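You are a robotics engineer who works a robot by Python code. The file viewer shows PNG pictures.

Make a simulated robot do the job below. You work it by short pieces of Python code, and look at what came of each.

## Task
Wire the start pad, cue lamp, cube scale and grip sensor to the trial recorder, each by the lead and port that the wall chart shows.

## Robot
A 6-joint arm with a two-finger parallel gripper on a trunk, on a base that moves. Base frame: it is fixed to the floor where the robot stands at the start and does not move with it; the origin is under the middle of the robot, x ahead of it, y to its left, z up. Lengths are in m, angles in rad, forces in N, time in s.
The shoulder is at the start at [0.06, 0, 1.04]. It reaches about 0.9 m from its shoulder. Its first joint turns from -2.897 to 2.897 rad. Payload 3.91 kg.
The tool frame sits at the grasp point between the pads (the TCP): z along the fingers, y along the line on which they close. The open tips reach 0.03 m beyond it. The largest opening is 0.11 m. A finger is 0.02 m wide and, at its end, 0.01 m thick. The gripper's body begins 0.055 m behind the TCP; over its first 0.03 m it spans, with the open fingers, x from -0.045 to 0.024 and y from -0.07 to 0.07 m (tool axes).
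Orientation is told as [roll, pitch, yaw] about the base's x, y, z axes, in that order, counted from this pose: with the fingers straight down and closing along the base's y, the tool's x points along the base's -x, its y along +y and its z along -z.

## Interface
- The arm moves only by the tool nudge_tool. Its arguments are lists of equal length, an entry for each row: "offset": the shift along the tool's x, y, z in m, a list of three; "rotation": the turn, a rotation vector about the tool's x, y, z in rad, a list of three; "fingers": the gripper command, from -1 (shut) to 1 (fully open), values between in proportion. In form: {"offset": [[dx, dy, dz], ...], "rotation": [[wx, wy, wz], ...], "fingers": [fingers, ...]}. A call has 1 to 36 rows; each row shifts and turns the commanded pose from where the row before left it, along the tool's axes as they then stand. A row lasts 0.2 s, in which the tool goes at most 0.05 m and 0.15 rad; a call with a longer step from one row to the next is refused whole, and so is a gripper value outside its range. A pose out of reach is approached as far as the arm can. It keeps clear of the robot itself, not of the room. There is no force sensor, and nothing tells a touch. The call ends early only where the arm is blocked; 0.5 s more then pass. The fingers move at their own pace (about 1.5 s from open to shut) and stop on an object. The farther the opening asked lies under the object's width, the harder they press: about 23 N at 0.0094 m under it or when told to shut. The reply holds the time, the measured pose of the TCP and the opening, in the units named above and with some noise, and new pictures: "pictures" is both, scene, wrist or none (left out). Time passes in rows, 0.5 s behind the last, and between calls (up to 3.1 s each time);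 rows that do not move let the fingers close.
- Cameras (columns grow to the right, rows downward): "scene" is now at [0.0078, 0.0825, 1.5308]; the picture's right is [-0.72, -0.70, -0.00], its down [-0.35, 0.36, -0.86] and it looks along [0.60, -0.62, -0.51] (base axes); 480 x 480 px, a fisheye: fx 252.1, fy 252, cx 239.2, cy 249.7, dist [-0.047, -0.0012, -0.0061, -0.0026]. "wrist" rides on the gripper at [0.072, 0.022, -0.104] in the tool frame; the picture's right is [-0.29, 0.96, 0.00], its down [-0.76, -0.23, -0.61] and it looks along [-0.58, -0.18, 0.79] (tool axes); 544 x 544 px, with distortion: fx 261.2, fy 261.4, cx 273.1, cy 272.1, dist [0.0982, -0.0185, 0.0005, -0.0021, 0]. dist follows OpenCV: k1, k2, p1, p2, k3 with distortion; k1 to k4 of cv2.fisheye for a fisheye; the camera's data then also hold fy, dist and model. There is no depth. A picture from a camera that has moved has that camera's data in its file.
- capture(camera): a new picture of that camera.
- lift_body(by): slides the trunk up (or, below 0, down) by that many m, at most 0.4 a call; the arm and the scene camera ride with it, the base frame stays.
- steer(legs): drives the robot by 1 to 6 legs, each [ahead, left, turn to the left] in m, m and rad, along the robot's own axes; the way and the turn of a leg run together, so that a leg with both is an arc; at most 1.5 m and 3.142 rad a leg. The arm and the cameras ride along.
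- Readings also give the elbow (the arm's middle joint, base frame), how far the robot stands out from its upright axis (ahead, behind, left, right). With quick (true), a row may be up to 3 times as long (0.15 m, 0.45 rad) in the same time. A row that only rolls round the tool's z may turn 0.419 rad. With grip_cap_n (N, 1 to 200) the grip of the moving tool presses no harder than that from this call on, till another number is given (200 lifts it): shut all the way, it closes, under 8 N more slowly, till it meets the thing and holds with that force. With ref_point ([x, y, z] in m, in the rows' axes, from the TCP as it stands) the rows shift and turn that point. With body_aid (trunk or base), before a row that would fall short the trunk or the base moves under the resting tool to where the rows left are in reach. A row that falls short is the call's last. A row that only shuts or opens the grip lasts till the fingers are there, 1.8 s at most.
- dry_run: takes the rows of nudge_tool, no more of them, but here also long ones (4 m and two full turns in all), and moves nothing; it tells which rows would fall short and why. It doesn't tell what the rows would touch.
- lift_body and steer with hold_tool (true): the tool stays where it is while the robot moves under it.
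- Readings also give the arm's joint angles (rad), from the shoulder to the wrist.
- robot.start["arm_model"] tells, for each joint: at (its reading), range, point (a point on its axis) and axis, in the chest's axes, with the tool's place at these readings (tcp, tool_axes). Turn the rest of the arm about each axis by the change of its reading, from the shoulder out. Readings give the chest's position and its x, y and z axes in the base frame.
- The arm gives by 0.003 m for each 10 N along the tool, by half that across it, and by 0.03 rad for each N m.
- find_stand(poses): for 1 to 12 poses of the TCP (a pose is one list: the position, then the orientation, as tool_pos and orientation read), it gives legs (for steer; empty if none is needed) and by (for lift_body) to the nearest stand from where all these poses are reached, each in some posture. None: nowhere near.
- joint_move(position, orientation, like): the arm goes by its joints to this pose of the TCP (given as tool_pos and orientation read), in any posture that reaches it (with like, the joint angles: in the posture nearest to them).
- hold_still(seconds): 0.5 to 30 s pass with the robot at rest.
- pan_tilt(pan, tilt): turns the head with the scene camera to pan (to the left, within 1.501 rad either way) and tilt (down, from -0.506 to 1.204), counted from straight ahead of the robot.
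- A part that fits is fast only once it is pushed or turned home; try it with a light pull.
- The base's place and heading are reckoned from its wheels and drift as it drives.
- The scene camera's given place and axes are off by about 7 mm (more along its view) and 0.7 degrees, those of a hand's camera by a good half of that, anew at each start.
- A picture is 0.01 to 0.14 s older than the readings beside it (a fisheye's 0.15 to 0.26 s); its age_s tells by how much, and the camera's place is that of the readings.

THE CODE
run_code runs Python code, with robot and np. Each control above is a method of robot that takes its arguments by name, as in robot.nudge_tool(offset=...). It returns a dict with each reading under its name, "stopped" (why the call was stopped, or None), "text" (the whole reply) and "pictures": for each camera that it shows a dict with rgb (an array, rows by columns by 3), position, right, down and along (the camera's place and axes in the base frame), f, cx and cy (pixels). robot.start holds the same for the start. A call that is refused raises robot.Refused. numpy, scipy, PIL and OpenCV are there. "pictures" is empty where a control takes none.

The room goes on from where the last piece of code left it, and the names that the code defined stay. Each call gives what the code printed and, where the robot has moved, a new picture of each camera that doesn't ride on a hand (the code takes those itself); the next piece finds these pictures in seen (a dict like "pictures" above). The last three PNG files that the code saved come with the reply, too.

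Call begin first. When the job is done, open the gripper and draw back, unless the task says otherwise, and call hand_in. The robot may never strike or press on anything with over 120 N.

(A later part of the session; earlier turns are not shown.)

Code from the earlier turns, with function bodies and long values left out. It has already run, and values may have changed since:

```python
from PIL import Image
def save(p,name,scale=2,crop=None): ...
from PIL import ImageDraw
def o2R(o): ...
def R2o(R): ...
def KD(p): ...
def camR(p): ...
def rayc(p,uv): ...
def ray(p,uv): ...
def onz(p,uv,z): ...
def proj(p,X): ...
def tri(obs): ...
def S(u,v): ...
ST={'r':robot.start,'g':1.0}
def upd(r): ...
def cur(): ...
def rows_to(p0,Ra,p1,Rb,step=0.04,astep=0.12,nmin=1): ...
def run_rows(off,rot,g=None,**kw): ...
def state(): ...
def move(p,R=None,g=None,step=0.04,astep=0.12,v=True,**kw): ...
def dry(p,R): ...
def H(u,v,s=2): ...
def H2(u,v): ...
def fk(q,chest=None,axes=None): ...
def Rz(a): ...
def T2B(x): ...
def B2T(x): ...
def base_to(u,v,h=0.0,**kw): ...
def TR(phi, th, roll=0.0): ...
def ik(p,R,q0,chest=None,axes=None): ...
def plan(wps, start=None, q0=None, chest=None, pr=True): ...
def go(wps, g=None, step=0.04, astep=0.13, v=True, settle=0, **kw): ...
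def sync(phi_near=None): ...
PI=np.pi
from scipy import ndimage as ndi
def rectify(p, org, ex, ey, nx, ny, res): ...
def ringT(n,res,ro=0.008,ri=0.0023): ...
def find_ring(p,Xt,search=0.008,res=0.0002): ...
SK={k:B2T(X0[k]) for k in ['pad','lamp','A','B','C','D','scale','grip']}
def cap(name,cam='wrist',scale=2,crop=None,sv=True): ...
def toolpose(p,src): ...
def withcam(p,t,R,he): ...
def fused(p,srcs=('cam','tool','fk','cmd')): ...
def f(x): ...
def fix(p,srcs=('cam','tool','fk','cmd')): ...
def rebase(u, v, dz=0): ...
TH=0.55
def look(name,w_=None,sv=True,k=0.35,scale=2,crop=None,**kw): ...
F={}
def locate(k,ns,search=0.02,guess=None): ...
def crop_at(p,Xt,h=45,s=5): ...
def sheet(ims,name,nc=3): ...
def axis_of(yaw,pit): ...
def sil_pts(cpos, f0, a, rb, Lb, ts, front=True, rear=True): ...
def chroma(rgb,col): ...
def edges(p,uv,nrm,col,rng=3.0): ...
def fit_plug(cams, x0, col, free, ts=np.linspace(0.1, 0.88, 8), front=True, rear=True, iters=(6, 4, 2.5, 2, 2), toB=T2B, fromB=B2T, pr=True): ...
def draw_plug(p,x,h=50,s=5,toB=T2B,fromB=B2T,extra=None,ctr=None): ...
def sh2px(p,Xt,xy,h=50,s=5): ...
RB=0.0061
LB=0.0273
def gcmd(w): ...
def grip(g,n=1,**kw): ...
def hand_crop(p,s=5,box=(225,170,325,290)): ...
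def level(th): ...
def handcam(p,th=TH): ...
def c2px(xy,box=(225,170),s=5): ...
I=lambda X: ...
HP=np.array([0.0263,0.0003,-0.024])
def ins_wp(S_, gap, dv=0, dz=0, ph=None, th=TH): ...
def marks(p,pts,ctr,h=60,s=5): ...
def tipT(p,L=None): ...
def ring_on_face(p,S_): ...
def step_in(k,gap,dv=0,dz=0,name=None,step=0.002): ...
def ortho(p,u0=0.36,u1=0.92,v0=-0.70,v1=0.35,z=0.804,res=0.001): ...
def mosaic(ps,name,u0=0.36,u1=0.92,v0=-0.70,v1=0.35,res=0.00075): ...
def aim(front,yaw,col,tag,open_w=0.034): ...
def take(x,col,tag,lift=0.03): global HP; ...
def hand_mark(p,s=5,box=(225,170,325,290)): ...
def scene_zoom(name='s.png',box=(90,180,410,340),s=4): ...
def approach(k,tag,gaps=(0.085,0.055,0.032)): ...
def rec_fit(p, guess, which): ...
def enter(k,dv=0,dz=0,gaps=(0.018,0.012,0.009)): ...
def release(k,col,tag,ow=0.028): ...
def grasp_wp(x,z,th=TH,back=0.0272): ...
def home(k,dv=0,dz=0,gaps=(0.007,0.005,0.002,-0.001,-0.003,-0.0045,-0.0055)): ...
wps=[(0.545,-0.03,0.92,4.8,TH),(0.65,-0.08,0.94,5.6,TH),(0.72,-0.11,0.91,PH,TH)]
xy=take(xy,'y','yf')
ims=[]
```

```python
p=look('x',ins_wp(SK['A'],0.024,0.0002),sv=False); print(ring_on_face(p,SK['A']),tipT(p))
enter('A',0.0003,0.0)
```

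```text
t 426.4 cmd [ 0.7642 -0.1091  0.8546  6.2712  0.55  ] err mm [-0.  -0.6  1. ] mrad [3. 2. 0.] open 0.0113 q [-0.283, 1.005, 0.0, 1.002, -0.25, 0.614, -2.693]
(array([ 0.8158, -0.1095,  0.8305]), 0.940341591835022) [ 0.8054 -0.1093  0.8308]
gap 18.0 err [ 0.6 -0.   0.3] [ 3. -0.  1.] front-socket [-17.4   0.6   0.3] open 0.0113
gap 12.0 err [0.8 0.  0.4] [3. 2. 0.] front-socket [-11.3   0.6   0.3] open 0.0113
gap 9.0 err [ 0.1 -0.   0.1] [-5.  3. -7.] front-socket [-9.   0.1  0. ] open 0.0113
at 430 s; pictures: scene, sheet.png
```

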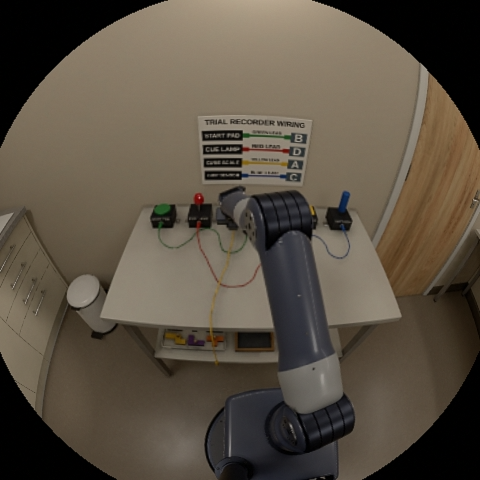

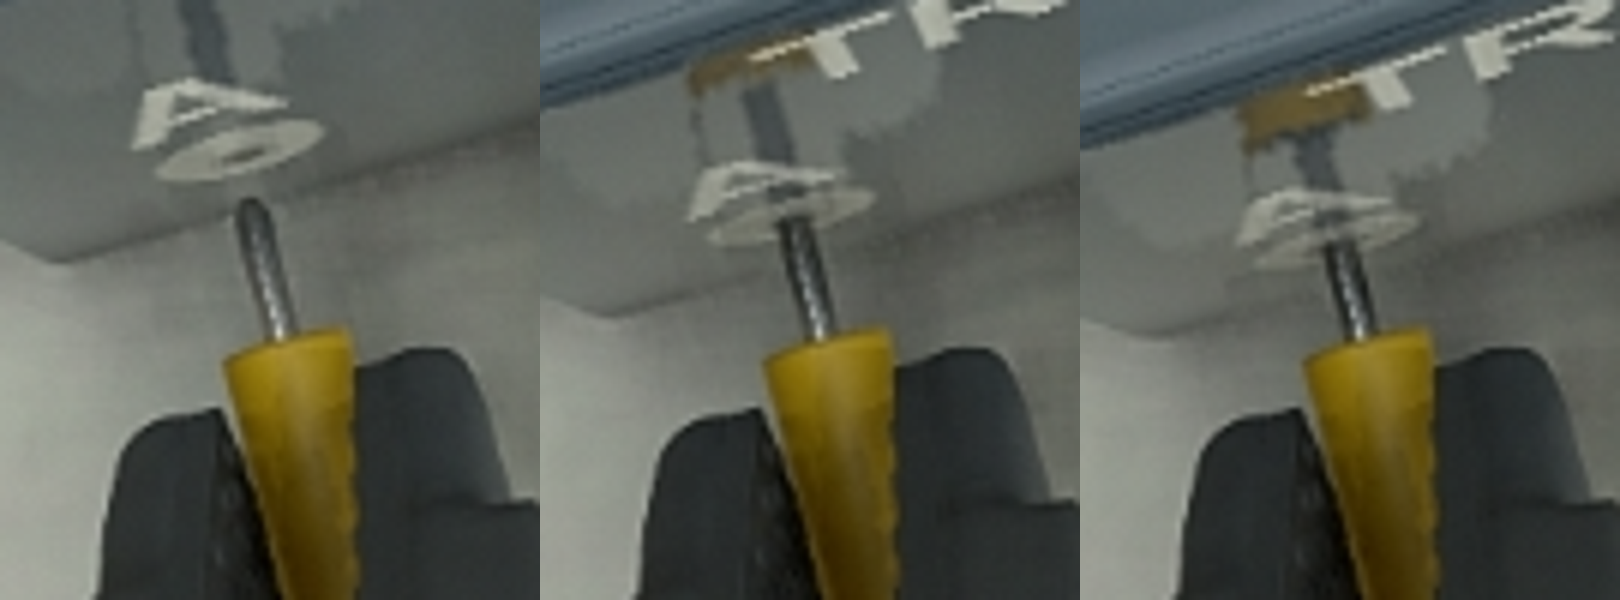

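```python
SK['A'][0]=0.8155
home('A',0.0002,0.0)
```

```text
gap 7.0 err [-0.2  0.2 -0.2] [-5.  3. -6.] front-socket [-7.3  0.2 -0.3] open 0.0113
gap 5.0 err [-0.8  0.5  0.6] [-5.  5. -5.] front-socket [-5.9  0.5  0.5] open 0.0113
gap 2.0 err [-2.4 -0.3  0.5] [-5.  9. -7.] front-socket [-4.6 -0.4  0.3] open 0.0113
gap -1.0 err [-2.8  1.3  0.3] [-5.  9. -6.] front-socket [-2.   1.2  0.1] open 0.0113
gap -3.0 err [-2.5 -0.1  0.2] [-5. 10. -7.] front-socket [ 0.3 -0.2 -0. ] open 0.0113
gap -4.5 err [-4.2  0.   0.7] [-6. 11. -6.] front-socket [ 0.  -0.1  0.4] open 0.0113
gap -5.5 err [-4.8  0.1  0.5] [-6. 14. -5.] front-socket [ 0.3 -0.1  0.1] open 0.0113
gap 1.0 err [1.6 0.6 0. ] [-4. -1. -5.] front-socket [0.6 0.5 0. ] open 0.0113
gap -3.7 err [-3.2  0.4  0.5] [-5.  9. -6.] front-socket [0.3 0.2 0.3] open 0.0113
gap -0.6 err [-0.5  0.6  1.3] [-4.  2. -5.] front-socket [-0.   0.5  1.2] open 0.0113
at 440 s; pictures: scene, sheet.png
```

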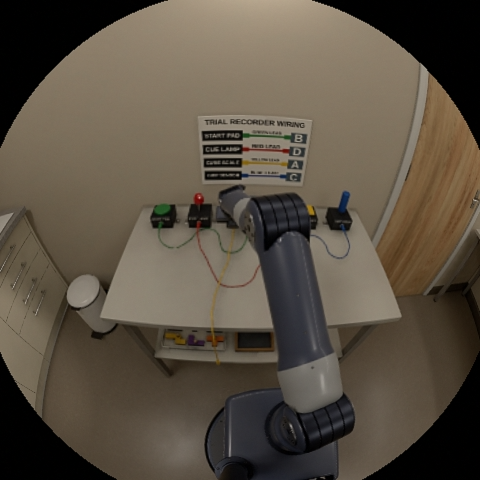

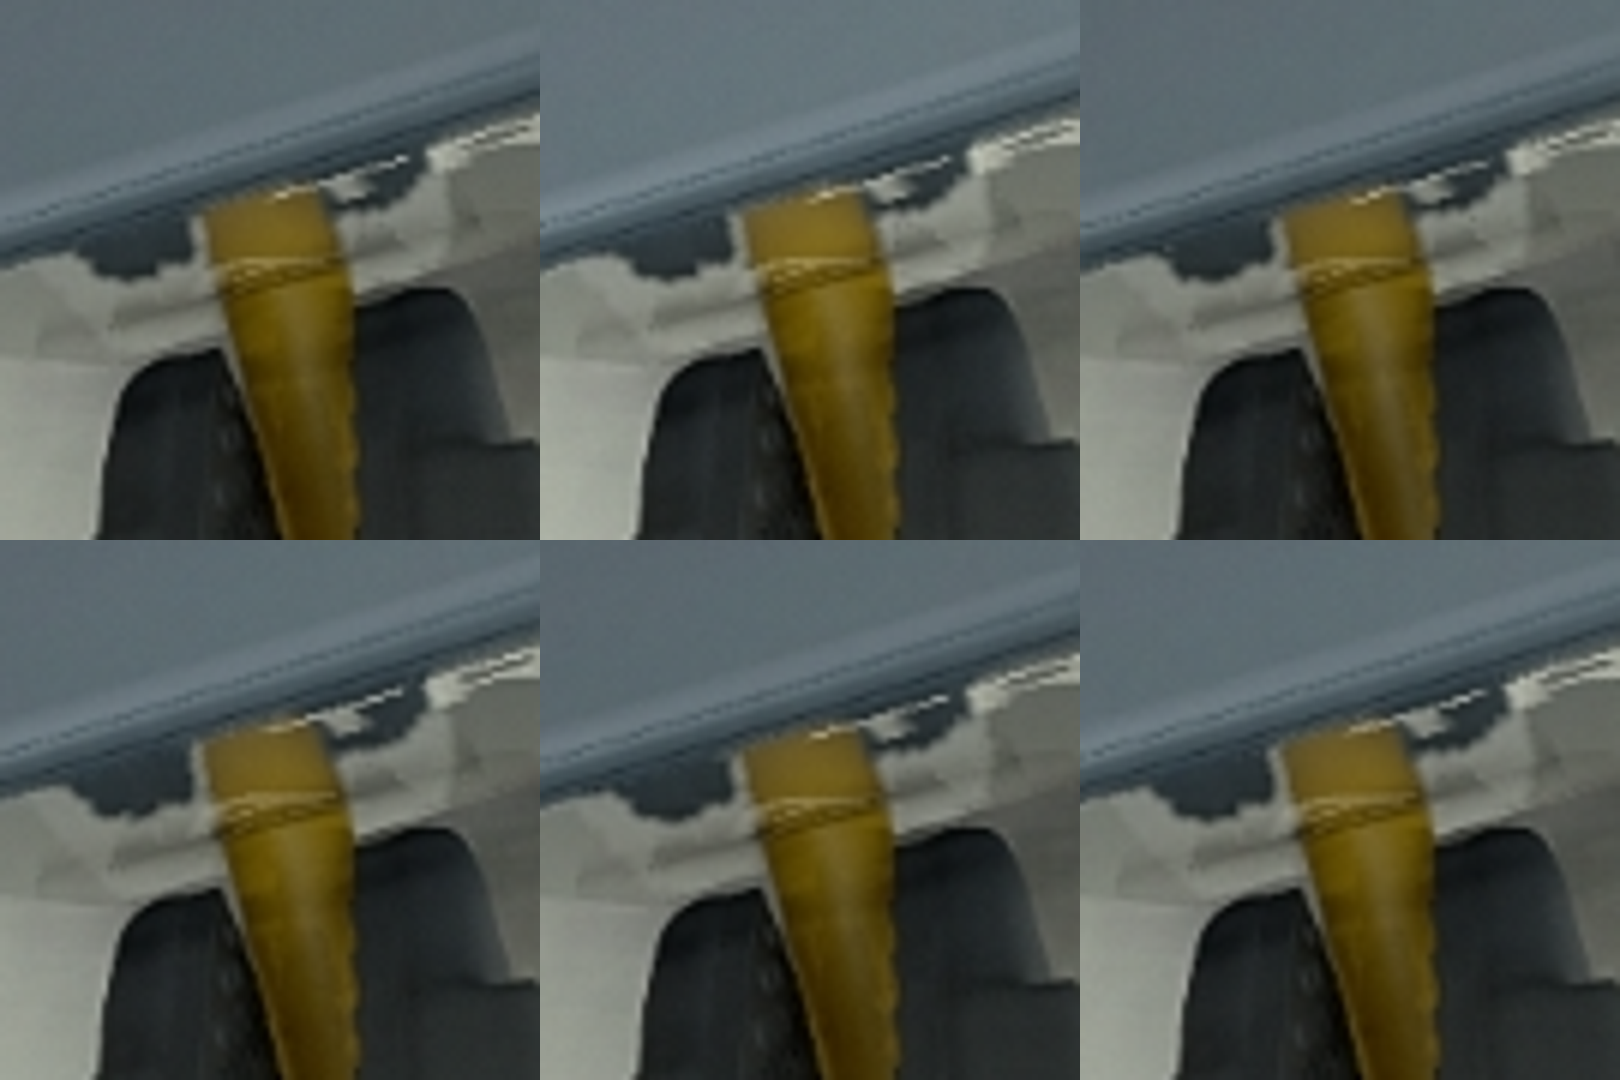

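```python
release('A','y','yf',0.026)
go([(0.64,-0.12,1.0,2*PI-0.4,0.4),(0.50,-0.22,1.02,PI,-0.3)],g=1.0)
a=upd(robot.pan_tilt(pan=1.5,tilt=1.1))['pictures']['scene']
b=upd(robot.pan_tilt(pan=-1.5,tilt=1.1))['pictures']['scene']
ims=[]
for q in (a,b):
    im=Image.fromarray(q['rgb']).resize((900,900),Image.LANCZOS); d=ImageDraw.Draw(im)
    t=np.linspace(0,2*PI,60); C_=np.c_[-0.32+0.33*np.cos(t),-0.2+0.33*np.sin(t),0*t]
    for u in proj(q,T2B(C_))*900/480: d.ellipse([u[0]-2,u[1]-2,u[0]+2,u[1]+2],fill=(255,0,255))
    ims.append(im)
sheet(ims,'s.png',2)
```

```text
opening 0.0261
t 443.0 cmd [ 0.749  -0.1094  0.9146  6.2712  0.55  ] err mm [1.  0.3 0.8] mrad [-5.  3. -5.] open 0.0261 q [-0.291, 0.888, 0.0, 1.023, -0.241, 0.717, -2.705]
plug [ 0.8158 -0.1099  0.8305  6.2599  0.      0.0061  0.0273] rms 0.16 n 20
plug front minus socket, mm [0.3 0.1 0. ]
t 449.2 cmd [ 0.5    -0.22    1.02    3.1416 -0.3   ] err mm [0.7 0.9 0.5] mrad [-1. -4. -3.] open 0.1105 q [-0.143, 0.178, 0.0, 1.689, -0.047, 0.976, 0.155]
at 454 s; pictures: scene, yfo.png, s.png
```

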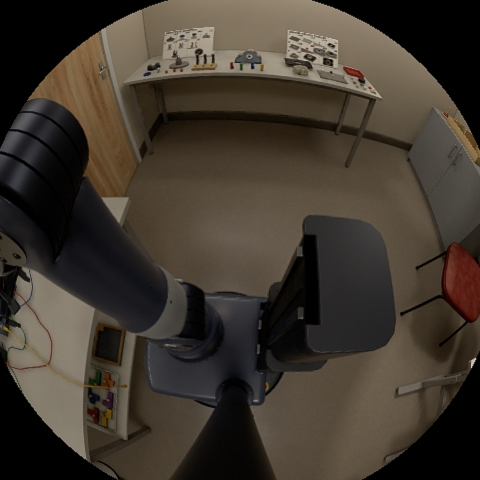

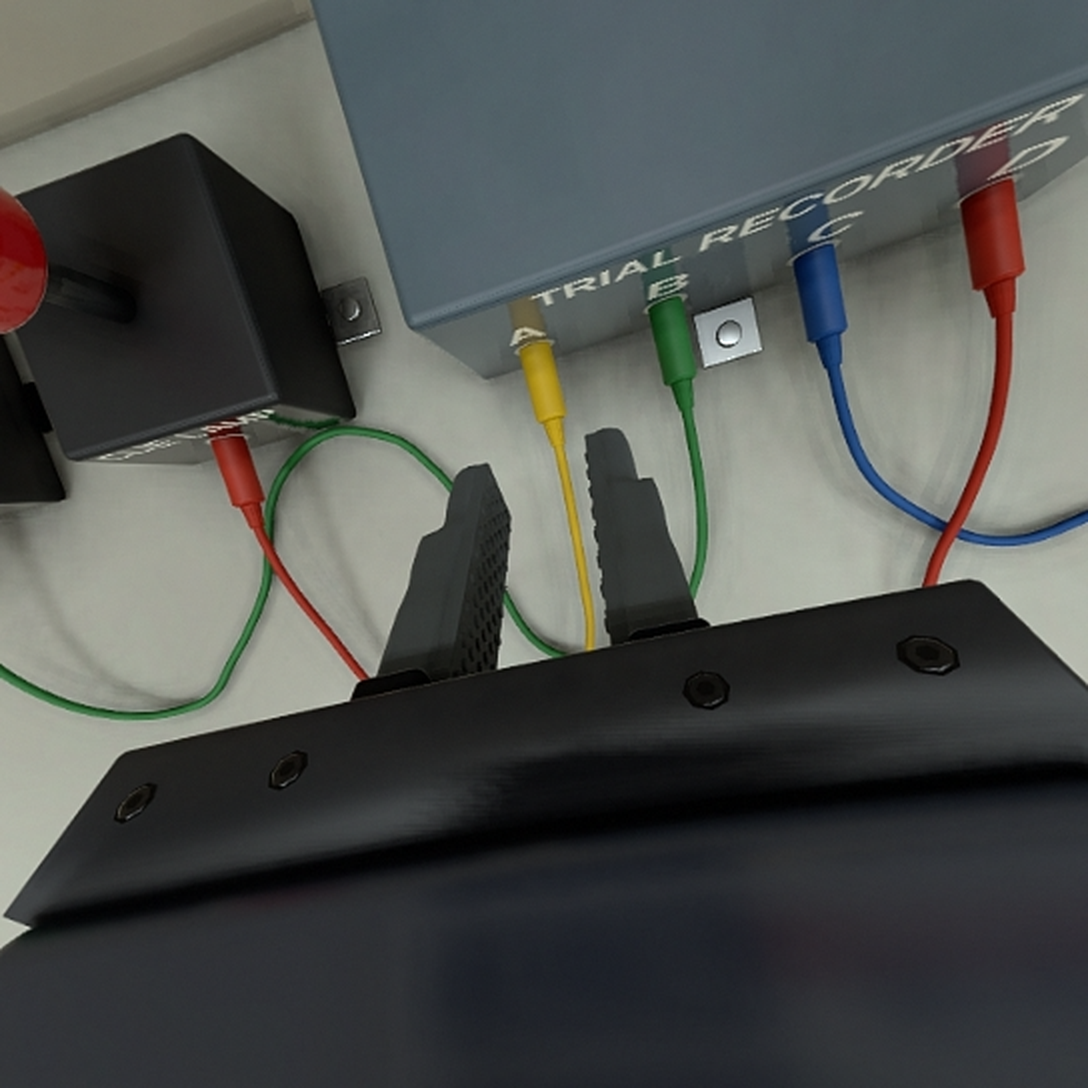

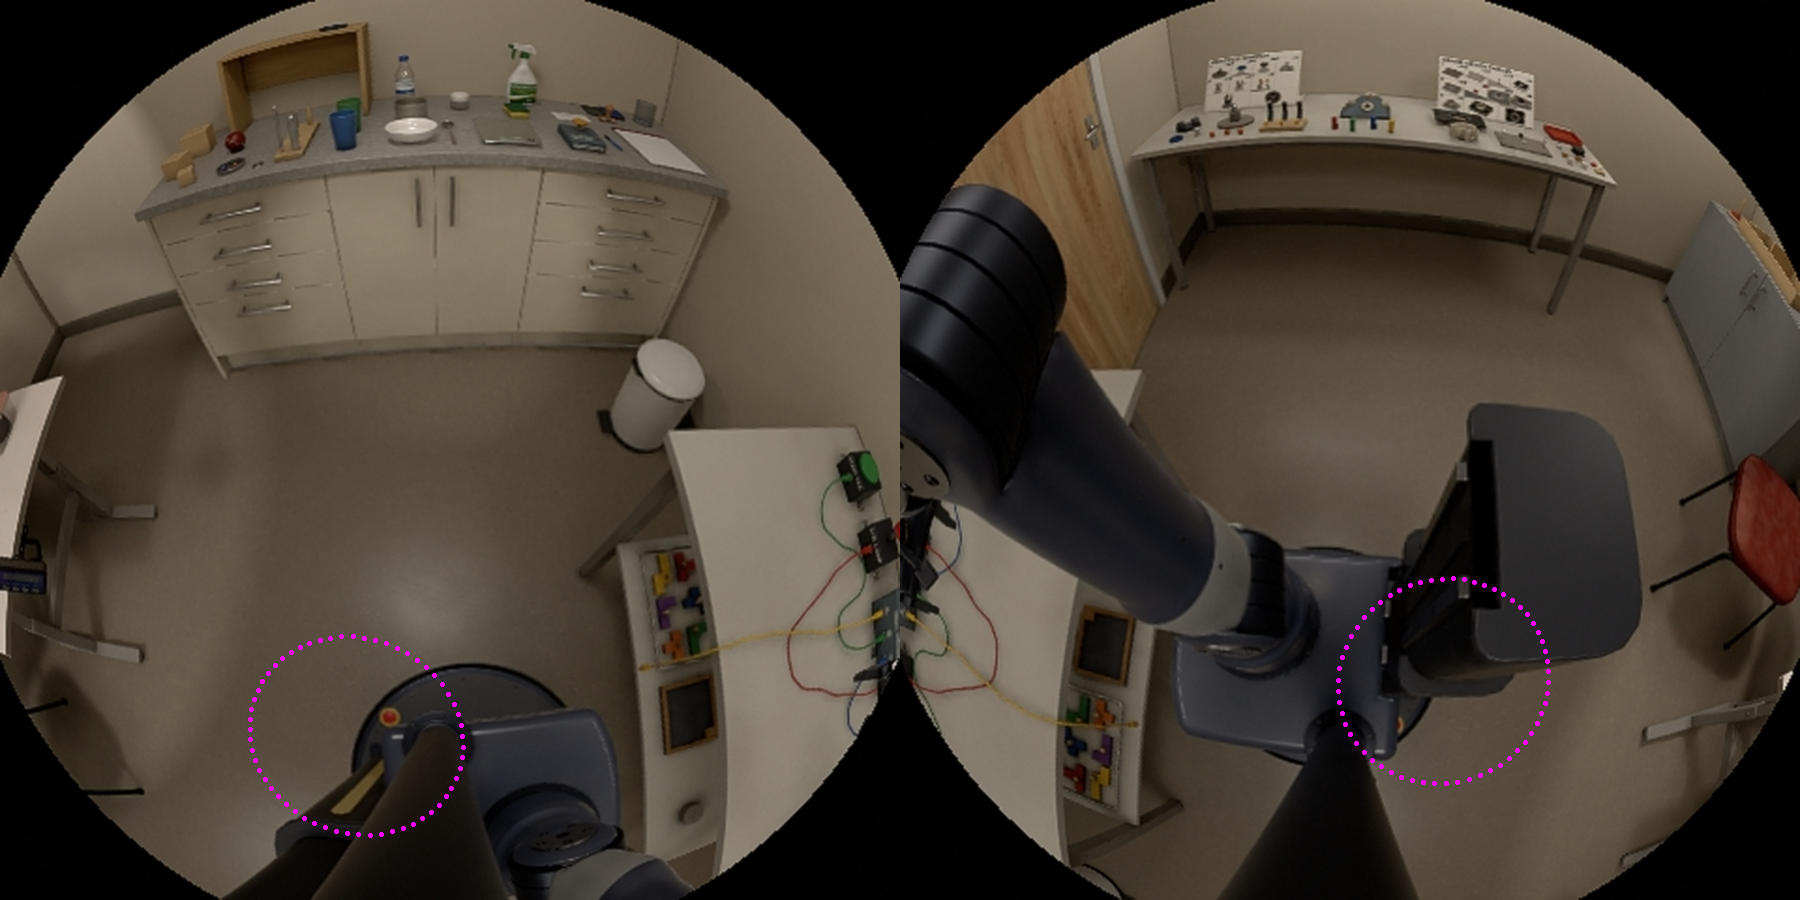

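```python
Xs=B2T(tri([(a,(645*480/900,667*480/900)),(b,(235*480/900,724*480/900))])[0]); print('rough',Xs)
d=B2T(ray(a,(645*480/900,667*480/900))[0]); c=B2T(a['position']); print('at u=0.385',c+d*(0.385-c[0])/d[0])
r=ST['r']; ch0=np.array(r['chest position']); cT=B2T(ch0)
for (bu,bv,cz) in [(-0.22,-0.36,0.80),(-0.16,-0.36,0.86),(-0.12,-0.40,0.90)]:
    ch=T2B([bu,bv,cz]); st=np.array(ST['w']); st[:3]+=B2T(ch)-cT
    print(bu,bv,cz,'start',st)
    plan([(0.22,-0.15,0.72,PI,-0.8),(0.25,-0.06,0.60,PI,-1.02),(0.36,-0.06,0.56,PI,-1.02),(0.27,-0.08,0.63,PI,-0.7),(0.24,-0.12,0.76,PI+0.3,-0.2),(0.28,-0.18,0.92,PI+0.7,0.2),(0.42,-0.35,0.95,4.4,TH),(0.50,-0.48,0.92,4.6,TH)],start=st,chest=ch)
```

```text
rough [ 0.3141 -0.0615  0.6795]
at u=0.385 [ 0.385  -0.0639  0.4918]
-0.22 -0.36 0.8 start [ 0.2448 -0.3168  0.8398  3.1416 -0.3   ]
[ 0.22   -0.15    0.72    3.1416 -0.8   ] q [-0.75  0.43  0.    2.03 -1.52  0.5   2.07] margin 0.63 err 0.0000 minq5 0.43
[ 0.25   -0.06    0.6     3.1416 -1.02  ] q [-0.92  0.97  0.    1.79 -1.98  0.82  2.73] margin 0.28 err 0.0000 minq5 0.57
[ 0.36   -0.06    0.56    3.1416 -1.02  ] q [-0.73  1.15  0.    1.48 -2.07  0.69  2.62] margin 0.30 err 0.0000 minq5 0.69
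[ 0.27   -0.08    0.63    3.1416 -0.7   ] q [-0.77  0.79  0.    1.73 -1.43  0.46  2.03] margin 0.50 err 0.0000 minq5 0.46
[ 0.24   -0.12    0.76    3.4416 -0.2   ] q [-0.58  0.47  0.    1.56 -0.06  0.92  0.3 ] margin 0.93 err 0.0000 minq5 0.42
[ 0.28   -0.18    0.92    3.8416  0.2   ] q [-0.42  0.59  0.    0.89 -0.06  1.86 -0.3 ] margin 0.15 err 0.0000 minq5 1.15
[ 0.42 -0.35  0.95  4.4   0.55] q [-0.19  1.17  0.   -0.17 -0.67  2.3  -1.49] margin -0.30 err 0.0000 minq5 1.96
[ 0.5  -0.48  0.92  4.6   0.55] q [ 0.    1.23  0.   -0.17 -0.62  1.97 -1.78] margin -0.22 err 0.0226 minq5 1.97
-0.16 -0.36 0.86 start [ 0.3048 -0.3168  0.8998  3.1416 -0.3   ]
[ 0.22   -0.15    0.72    3.1416 -0.8   ] q [-0.9   0.56  0.    2.18 -1.83  0.61  2.59] margin 0.41 err 0.0000 minq5 0.38
[ 0.25   -0.06    0.6     3.1416 -1.02  ] q [-1.05  1.13  0.    1.83 -1.99  0.94  2.94] margin 0.06 err 0.0000 minq5 0.71
[ 0.36   -0.06    0.56    3.1416 -1.02  ] q [-0.82  1.27  0.    1.56 -2.14  0.82  2.83] margin 0.09 err 0.0000 minq5 0.82
[ 0.27   -0.08    0.63    3.1416 -0.7   ] q [-0.88  0.9   0.    1.85 -1.76  0.52  2.52] margin 0.22 err 0.0000 minq5 0.52
[ 0.24   -0.12    0.76    3.4416 -0.2   ] q [-0.66  0.47  0.    1.79 -0.11  0.69  0.42] margin 0.77 err 0.0000 minq5 0.34
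[ 0.28   -0.18    0.92    3.8416  0.2   ] q [-0.48  0.45  0.    1.27 -0.05  1.62 -0.23] margin 0.39 err 0.0000 minq5 0.93
[ 0.42 -0.35  0.95  4.4   0.55] q [-0.21  0.75  0.    0.79 -0.49  1.85 -1.14] margin 0.15 err 0.0000 minq5 1.70
[ 0.5  -0.48  0.92  4.6   0.55] q [ 0.01  0.93  0.    0.57 -0.55  1.68 -1.53] margin 0.21 err 0.0000 minq5 1.68
-0.12 -0.4 0.9 start [ 0.3448 -0.3568  0.9398  3.1416 -0.3   ]
[ 0.22   -0.15    0.72    3.1416 -0.8   ] q [-1.09  0.72  0.    2.14 -1.77  0.7   2.74] margin 0.26 err 0.0000 minq5 0.40
[ 0.25   -0.06    0.6     3.1416 -1.02  ] q [-1.2   1.25  0.    1.71 -1.84  0.96  2.94] margin 0.06 err 0.0000 minq5 0.78
[ 0.36   -0.06    0.56    3.1416 -1.02  ] q [-0.96  1.38  0.    1.47 -2.01  0.87  2.83] margin 0.09 err 0.0000 minq5 0.87
[ 0.27   -0.08    0.63    3.1416 -0.7   ] q [-1.03  1.03  0.    1.78 -1.7   0.59  2.62] margin 0.20 err 0.0000 minq5 0.59
[ 0.24   -0.12    0.76    3.4416 -0.2   ] q [-0.81  0.55  0.    1.83 -0.17  0.59  0.63] margin 0.78 err 0.0000 minq5 0.37
[ 0.28   -0.18    0.92    3.8416  0.2   ] q [-0.6   0.45  0.    1.4  -0.02  1.49 -0.11] margin 0.51 err 0.0000 minq5 0.81
[ 0.42 -0.35  0.95  4.4   0.55] q [-0.3   0.68  0.    1.03 -0.45  1.75 -0.98] margin 0.26 err 0.0000 minq5 1.58
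[ 0.5  -0.48  0.92  4.6   0.55] q [-0.06  0.81  0.    0.9  -0.54  1.53 -1.36] margin 0.32 err 0.0000 minq5 1.53
at 454 s; pictures: none, as the robot has not moved
```

```python
upd(robot.pan_tilt(pan=0.35,tilt=0.85))
rebase(-0.24,-0.36,-0.24)
w1=[(0.20,-0.15,0.68,PI,-0.8),(0.22,-0.065,0.57,PI,-1.02)]
ok=plan(w1+[(0.36,-0.065,0.52,PI,-1.02)])
if ok:
    go(w1[0]); p=look('k0',w1[1])
```

```text
t 458.5 pos [0.1642, -0.3538, 1.0186] ori [-0.001, -0.304, -0.206] open 0.1105 q [-0.143, 0.178, 0.0, 1.689, -0.047, 0.976, 0.155] base [-0.3, -0.3033, -0.214] chest z 0.9789
base in table frame [-0.2325 -0.3577  0.    ] -0.01050000000000001
sync [ 0.2317 -0.3138  0.7804  3.1388 -0.304 ]
[ 0.2    -0.15    0.68    3.1416 -0.8   ] q [-0.76  0.37  0.    2.03 -1.41  0.52  1.96] margin 0.62 err 0.0000 minq5 0.46
[ 0.22   -0.065   0.57    3.1416 -1.02  ] q [-0.94  0.88  0.    1.85 -1.93  0.82  2.69] margin 0.31 err 0.0000 minq5 0.60
[ 0.36   -0.065   0.52    3.1416 -1.02  ] q [-0.7   1.11  0.    1.47 -2.06  0.66  2.56] margin 0.34 err 0.0000 minq5 0.66
t 464.1 cmd [ 0.2    -0.15    0.68    3.1416 -0.8   ] err mm [ 1.9  0.7 -0.2] mrad [-2.  7. -4.] open 0.1105 q [-0.757, 0.374, 0.0, 2.026, -1.393, 0.518, 1.943]
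t 465.6 cmd [ 0.22   -0.065   0.57    3.1416 -1.02  ] err mm [ 0.5  2.4 -0.1] mrad [ 2.  5. -1.] open 0.1105 q [-0.944, 0.869, 0.0, 1.855, -1.922, 0.812, 2.681]
at 466 s; pictures: scene, k0.png
```

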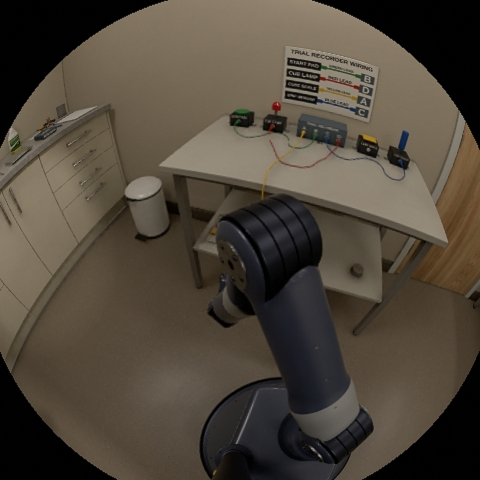

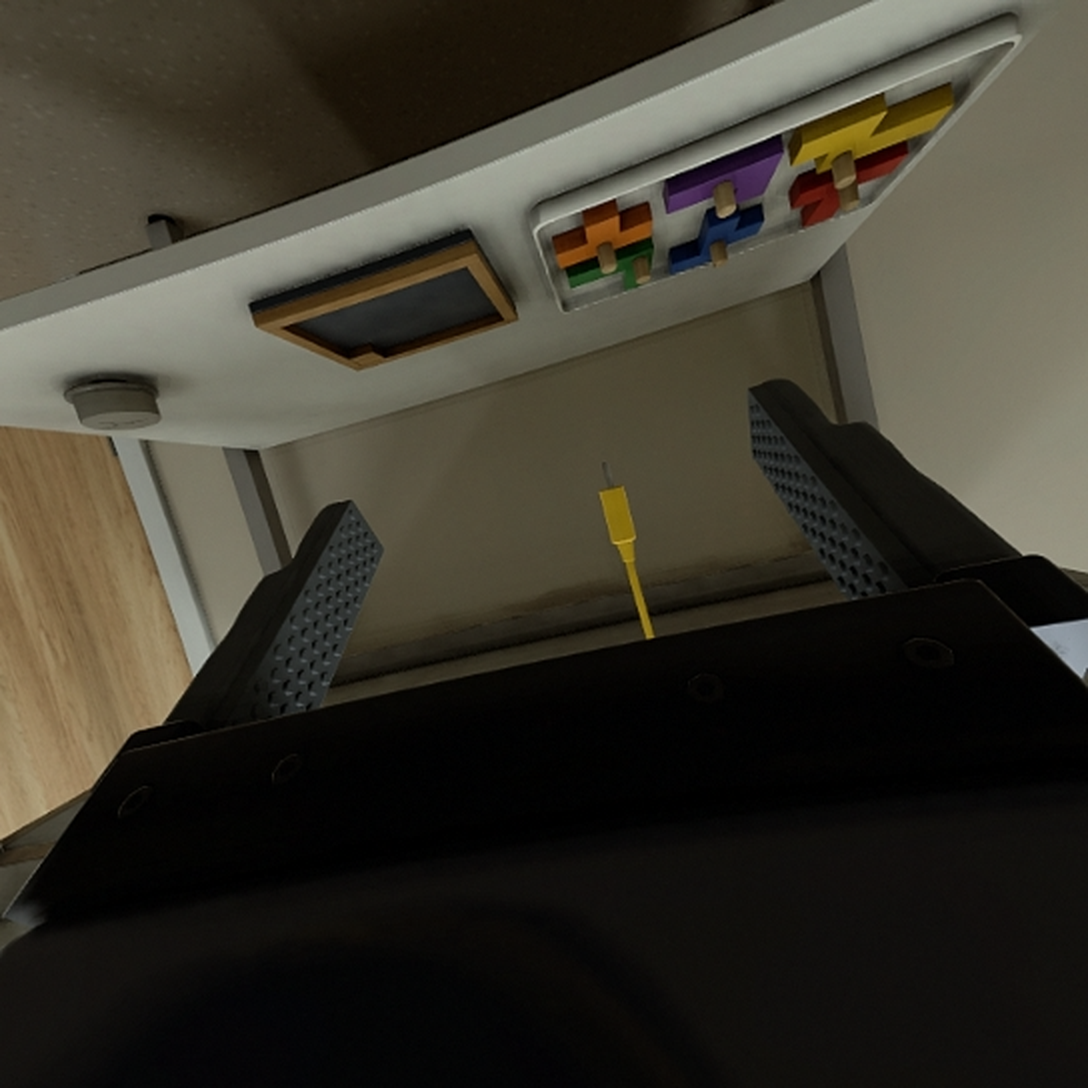

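```python
M=np.array([[0,0,-1.],[0,-1,0],[-1,0,0]])  # columns: local x (down), y (right), z (toward the robot), in the table frame
L2B=lambda X:T2B(np.array(X)@M.T); B2L=lambda X:B2T(X)@M
def yellow_front(p):
    ch=chroma(p['rgb'],'y'); m=np.zeros((544,544),bool); m[170:320,200:370]=True
    lab,n=ndi.label((ch>45)&m); 
    k=1+np.argmax(ndi.sum(np.ones_like(lab),lab,range(1,n+1))); yy,xx=np.where(lab==k); t=yy+0.28*xx; s=t<t.min()+3.0
    return np.array([xx[s].mean(),yy[s].mean()])
vs=[(0.25,-0.12,0.57,PI+0.35,-1.02),(0.26,0.0,0.57,PI-0.3,-1.02)]
print(plan(vs))
upd(robot.hold_still(seconds=1)); look('k0',sv=False)
look('k1',vs[0],sv=False)
o=[(F[n],yellow_front(F[n])) for n in ('k0','k1')]; X,res=tri(o); print(B2T(X),res,[u for _,u in o])
xl=fit_plug([F['k0'],F['k1']],[*B2L(X),0,0,RB,LB],'y',[0,1,2,3,4],toB=L2B,fromB=B2L,iters=(4,3,2,2)); print(B2T(L2B(xl[:3])))
sheet([draw_plug(F[n],xl,toB=L2B,fromB=B2L) for n in ('k0','k1')],'sheet.png'); save(F['k1'],'k1.png',2)
```

```text
[ 0.25   -0.12    0.57    3.4916 -1.02  ] q [-0.61  0.84  0.    2.03 -2.83  0.75  3.04] margin -0.04 err 0.0000 minq5 0.75
[ 0.26    0.      0.57    2.8416 -1.02  ] q [-1.01  1.03  0.    1.42 -1.38  0.99  2.32] margin 0.14 err 0.0000 minq5 0.73
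False
t 468.1 cmd [ 0.25   -0.12    0.57    3.4916 -1.02  ] err mm [0.3 1.6 1.3] mrad [-10.  -1.  -2.] open 0.1105 q [-0.623, 0.829, 0.0, 2.021, -2.798, 0.742, 3.016]
[ 0.3639 -0.0512  0.5653] [array([0. , 0.1]), array([-0. , -0.1])] [array([305.5   , 245.0833]), array([317.175, 241.35 ])]
plug [-0.5645  0.051  -0.3634 -0.0051 -0.0031  0.0061  0.0273] rms 0.25 n 48
[ 0.3634 -0.051   0.5645]
at 468 s; pictures: scene, sheet.png, k1.png
```

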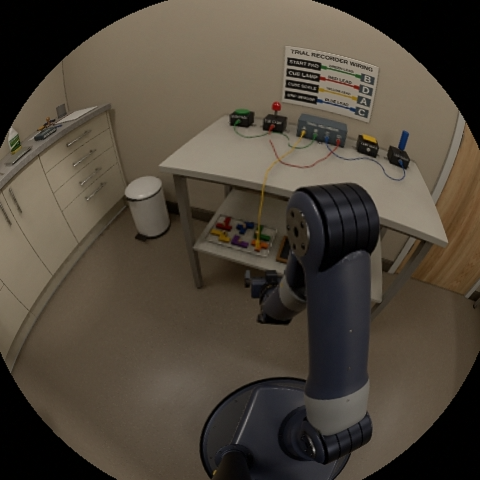

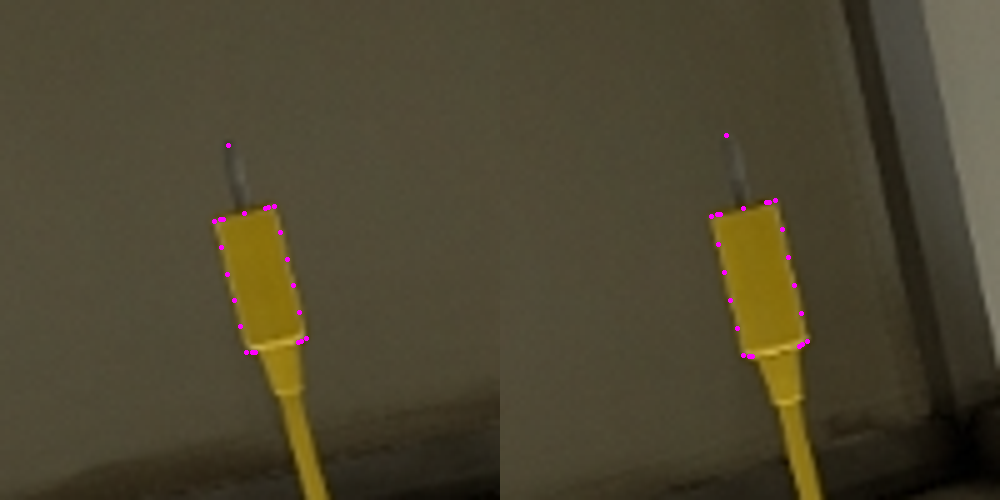

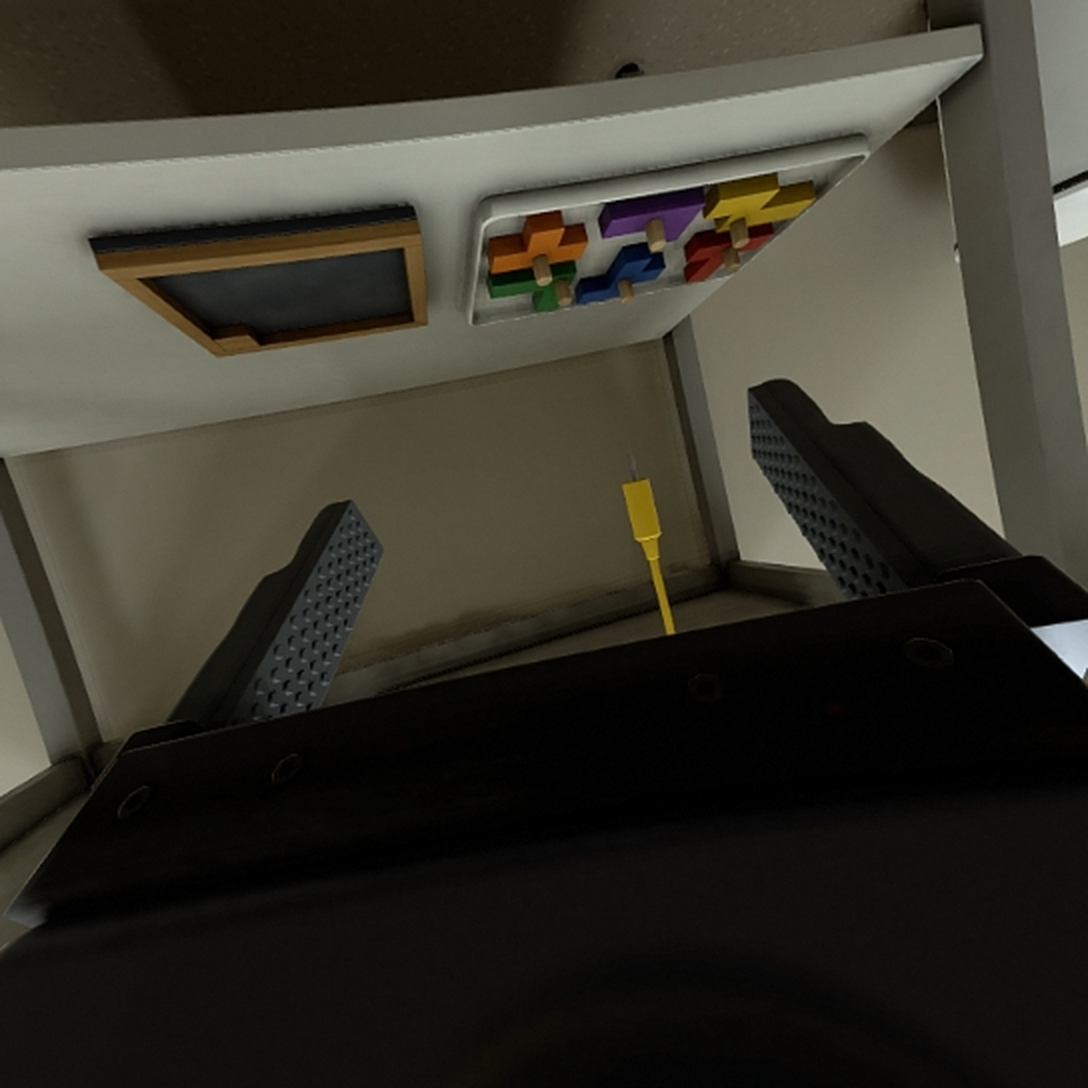

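```python
THH=TH-PI/2
vs=[(0.25,-0.06,0.59,PI,THH),(0.29,-0.01,0.59,PI-0.6,THH),(0.285,-0.051,0.592,PI,THH)]
if plan(vs):
    go(vs[0]); look('k2',vs[1],sv=False); look('k3',vs[2],g=gcmd(0.045))
    ks=('k0','k1','k2','k3')
    xl=fit_plug([F[n] for n in ks],xl,'y',[0,1,2,3,4],toB=L2B,fromB=B2L,iters=(4,3,2,2)); print(B2T(L2B(xl[:3])))
    fit_plug([F[n] for n in ks[2:]],xl,'y',[0,1,2,3,4],toB=L2B,fromB=B2L,iters=(3,2,2))
    sheet([draw_plug(F[n],xl,toB=L2B,fromB=B2L) for n in ks[1:]],'sheet.png')
```

```text
[ 0.25   -0.06    0.59    3.1416 -1.0208] q [-0.89  0.84  0.    1.8  -1.91  0.77  2.58] margin 0.17 err 0.0000 minq5 0.72
[ 0.29   -0.01    0.59    2.5416 -1.0208] q [-0.96  1.09  0.    1.17 -1.14  1.21  2.18] margin 0.56 err 0.0000 minq5 0.84
[ 0.285  -0.051   0.592   3.1416 -1.0208] q [-0.84  0.88  0.    1.69 -1.89  0.72  2.5 ] margin 0.51 err 0.0000 minq5 0.72
t 469.2 cmd [ 0.25   -0.06    0.59    3.1416 -1.0208] err mm [ 0.7 -0.1 -0.2] mrad [ 2. -4.  6.] open 0.1105 q [-0.887, 0.846, 0.0, 1.798, -1.922, 0.768, 2.594]
t 470.9 cmd [ 0.29   -0.01    0.59    2.5416 -1.0208] err mm [-0.1 -0.  -1.1] mrad [6. 4. 5.] open 0.1105 q [-0.962, 1.089, 0.0, 1.178, -1.141, 1.204, 2.183]
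t 472.6 cmd [ 0.285  -0.051   0.592   3.1416 -1.0208] err mm [-1.1 -0.6 -0.7] mrad [1. 1. 1.] open 0.0457 q [-0.84, 0.876, 0.0, 1.695, -1.888, 0.721, 2.499]
plug [-0.5649  0.0507 -0.3644 -0.0047  0.0314  0.0061  0.0273] rms 0.31 n 96
[ 0.3644 -0.0507  0.5649]
plug [-0.5651  0.0508 -0.3648  0.003   0.002   0.0061  0.0273] rms 0.2 n 48
at 473 s; pictures: scene, k3.png, sheet.png
```

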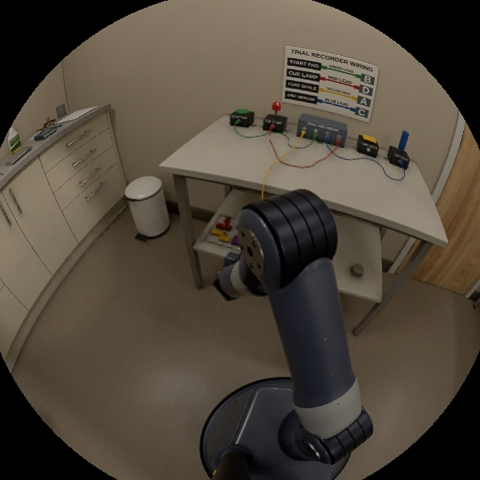

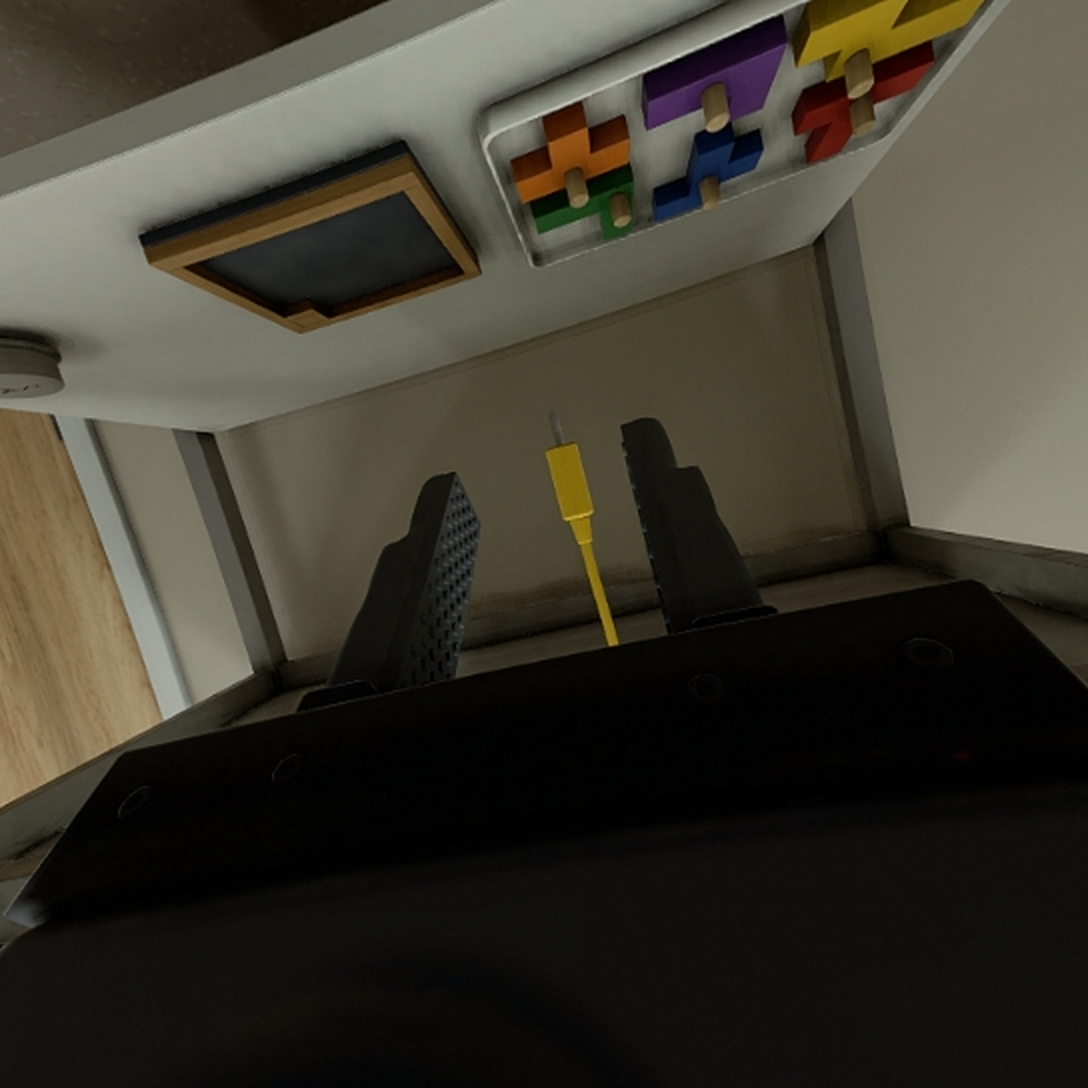

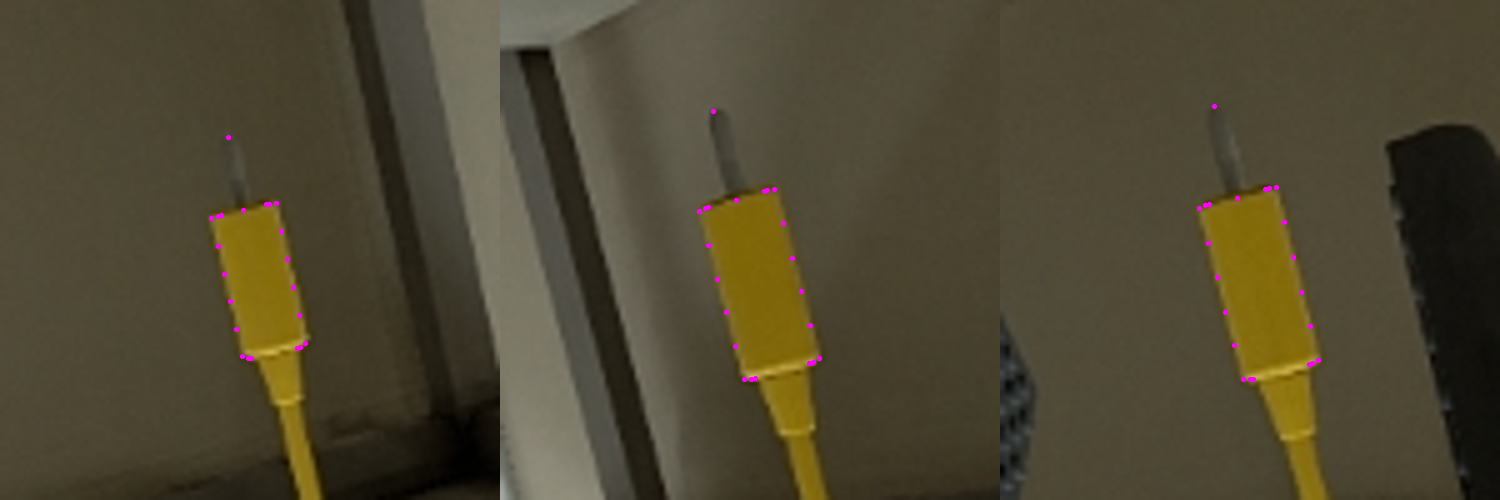

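```python
XF=np.array([0.3647,-0.0508,0.565])
wg=(XF[0]-0.023,XF[1],XF[2]+0.0272,PI,THH)
look('k4',(wg[0]-0.02,*wg[1:]),sv=False,step=0.015,g=gcmd(0.034))
p0=look('k5',wg,sv=False,step=0.01)
xh=fit_plug([handcam(p0)],[0.0272,0,-0.023,0,0,RB,LB],'y',[0,1,3],toB=I,fromB=I,iters=(3,2,2))
fit_plug([handcam(p0)],xh,'y',[0,1,2,3],toB=I,fromB=I,iters=(3,2,2))
print('tcp',B2T(p0['ft']))
if abs(xh[1])<0.003 and abs(xh[0]-0.0272)<0.002:
    grip(gcmd(0.018),2); grip(-1,2); p1=look('k6',k=0,sv=False)
    HP=np.array([xh[0],0.0,-(XF[0]-np.mean([B2T(p0['ft'])[0],B2T(p1['ft'])[0]]))]); print(HP)
    sheet([hand_mark(q,7,(235,180,305,285)) for q in (p0,p1,F['yf2'])],'hm.png')
```

```text
t 473.9 cmd [ 0.3217 -0.0508  0.5922  3.1416 -1.0208] err mm [ 1.   1.6 -0.3] mrad [-1.  1. -0.] open 0.0347 q [-0.777, 0.911, 0.0, 1.599, -1.881, 0.668, 2.426]
t 475.2 cmd [ 0.3417 -0.0508  0.5922  3.1416 -1.0208] err mm [0.1 0.9 0.2] mrad [-1.  1. -0.] open 0.0347 q [-0.747, 0.934, 0.0, 1.543, -1.869, 0.641, 2.379]
plug [ 0.0276  0.0006 -0.023  -0.0026  0.      0.0061  0.0273] rms 0.47 n 24
plug [ 0.0275  0.0002 -0.021  -0.0059  0.      0.0061  0.0273] rms 0.34 n 24
tcp [ 0.3422 -0.0501  0.592 ]
opening 0.0186
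opening 0.0111
[ 0.0276  0.     -0.0227]
at 477 s; pictures: scene, hm.png
```

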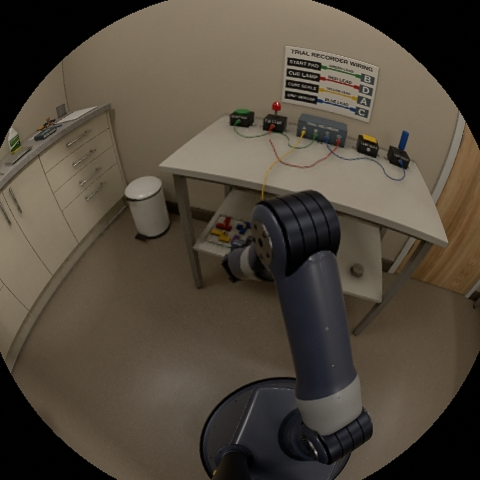

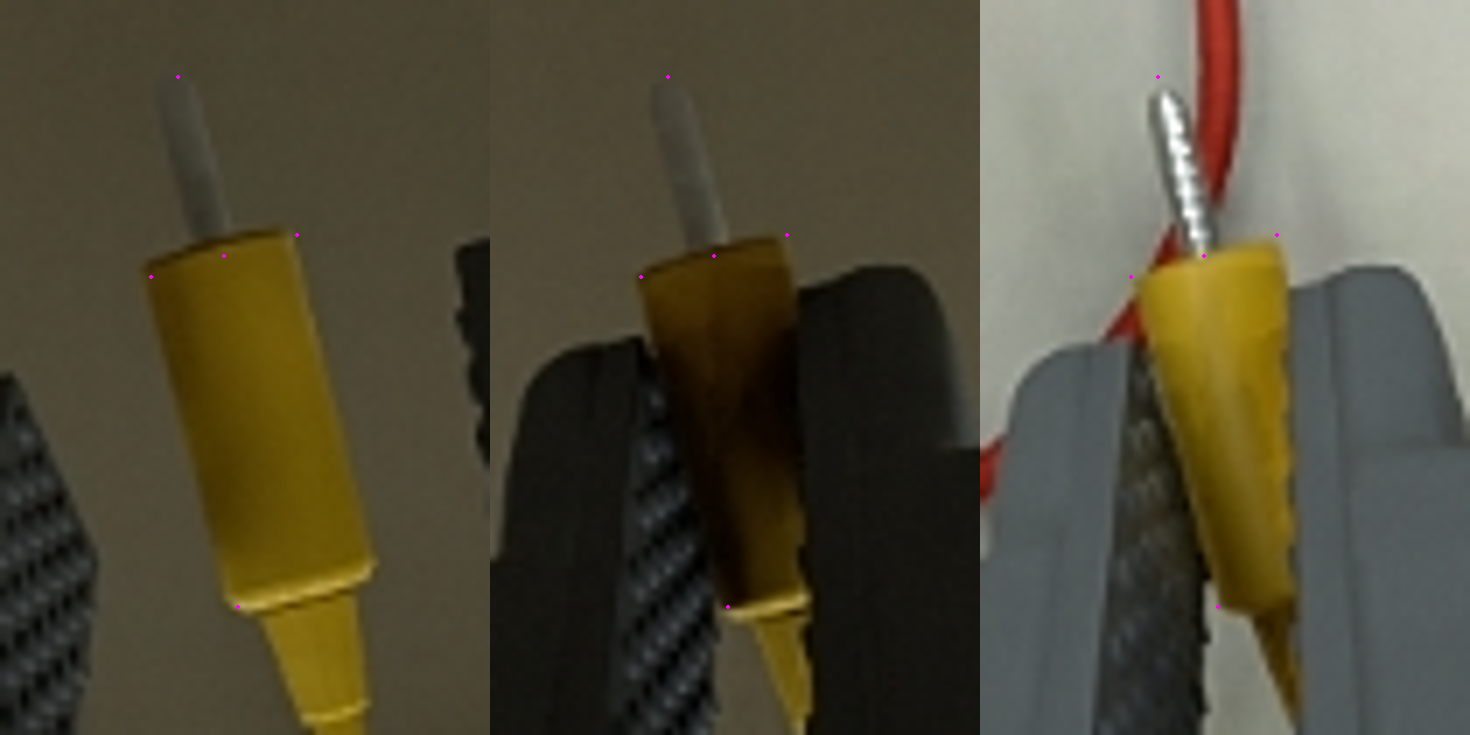

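```python
wu=[(0.29,-0.06,0.66,PI,-0.7),(0.265,-0.10,0.77,PI+0.2,-0.35),(0.28,-0.16,0.89,PI+0.6,-0.05)]
if plan(wu):
    for w_ in wu: go(w_,step=0.02,astep=0.08)
    p=look('k7'); hand_mark(p,7,(235,180,305,285)).save('hm.png')
```

```text
[ 0.29   -0.06    0.66    3.1416 -0.7   ] q [-0.74  0.66  0.    1.58 -0.96  0.55  1.48] margin 1.02 err 0.0000 minq5 0.54
[ 0.265  -0.1     0.77    3.3416 -0.35  ] q [-0.59  0.44  0.    1.42 -0.15  0.97  0.45] margin 1.04 err 0.0000 minq5 0.61
[ 0.28   -0.16    0.89    3.7416 -0.05  ] q [-0.42  0.49  0.    0.93  0.01  1.66 -0.19] margin 0.34 err 0.0000 minq5 1.18
t 478.8 cmd [ 0.29   -0.06    0.66    3.1416 -0.7   ] err mm [-0.9  0.3  0.2] mrad [2. 3. 2.] open 0.0111 q [-0.744, 0.656, 0.0, 1.58, -0.946, 0.552, 1.47]
t 480.4 cmd [ 0.265  -0.1     0.77    3.3416 -0.35  ] err mm [-0.5  0.2  0.6] mrad [ 6. -1.  2.] open 0.0111 q [-0.593, 0.435, 0.0, 1.417, -0.15, 0.963, 0.447]
t 482.2 cmd [ 0.28   -0.16    0.89    3.7416 -0.05  ] err mm [ 0.5 -0.6  0.2] mrad [ 4. -2.  1.] open 0.0111 q [-0.419, 0.492, 0.0, 0.935, 0.012, 1.66, -0.194]
at 482 s; pictures: scene, k7.png, hm.png
```

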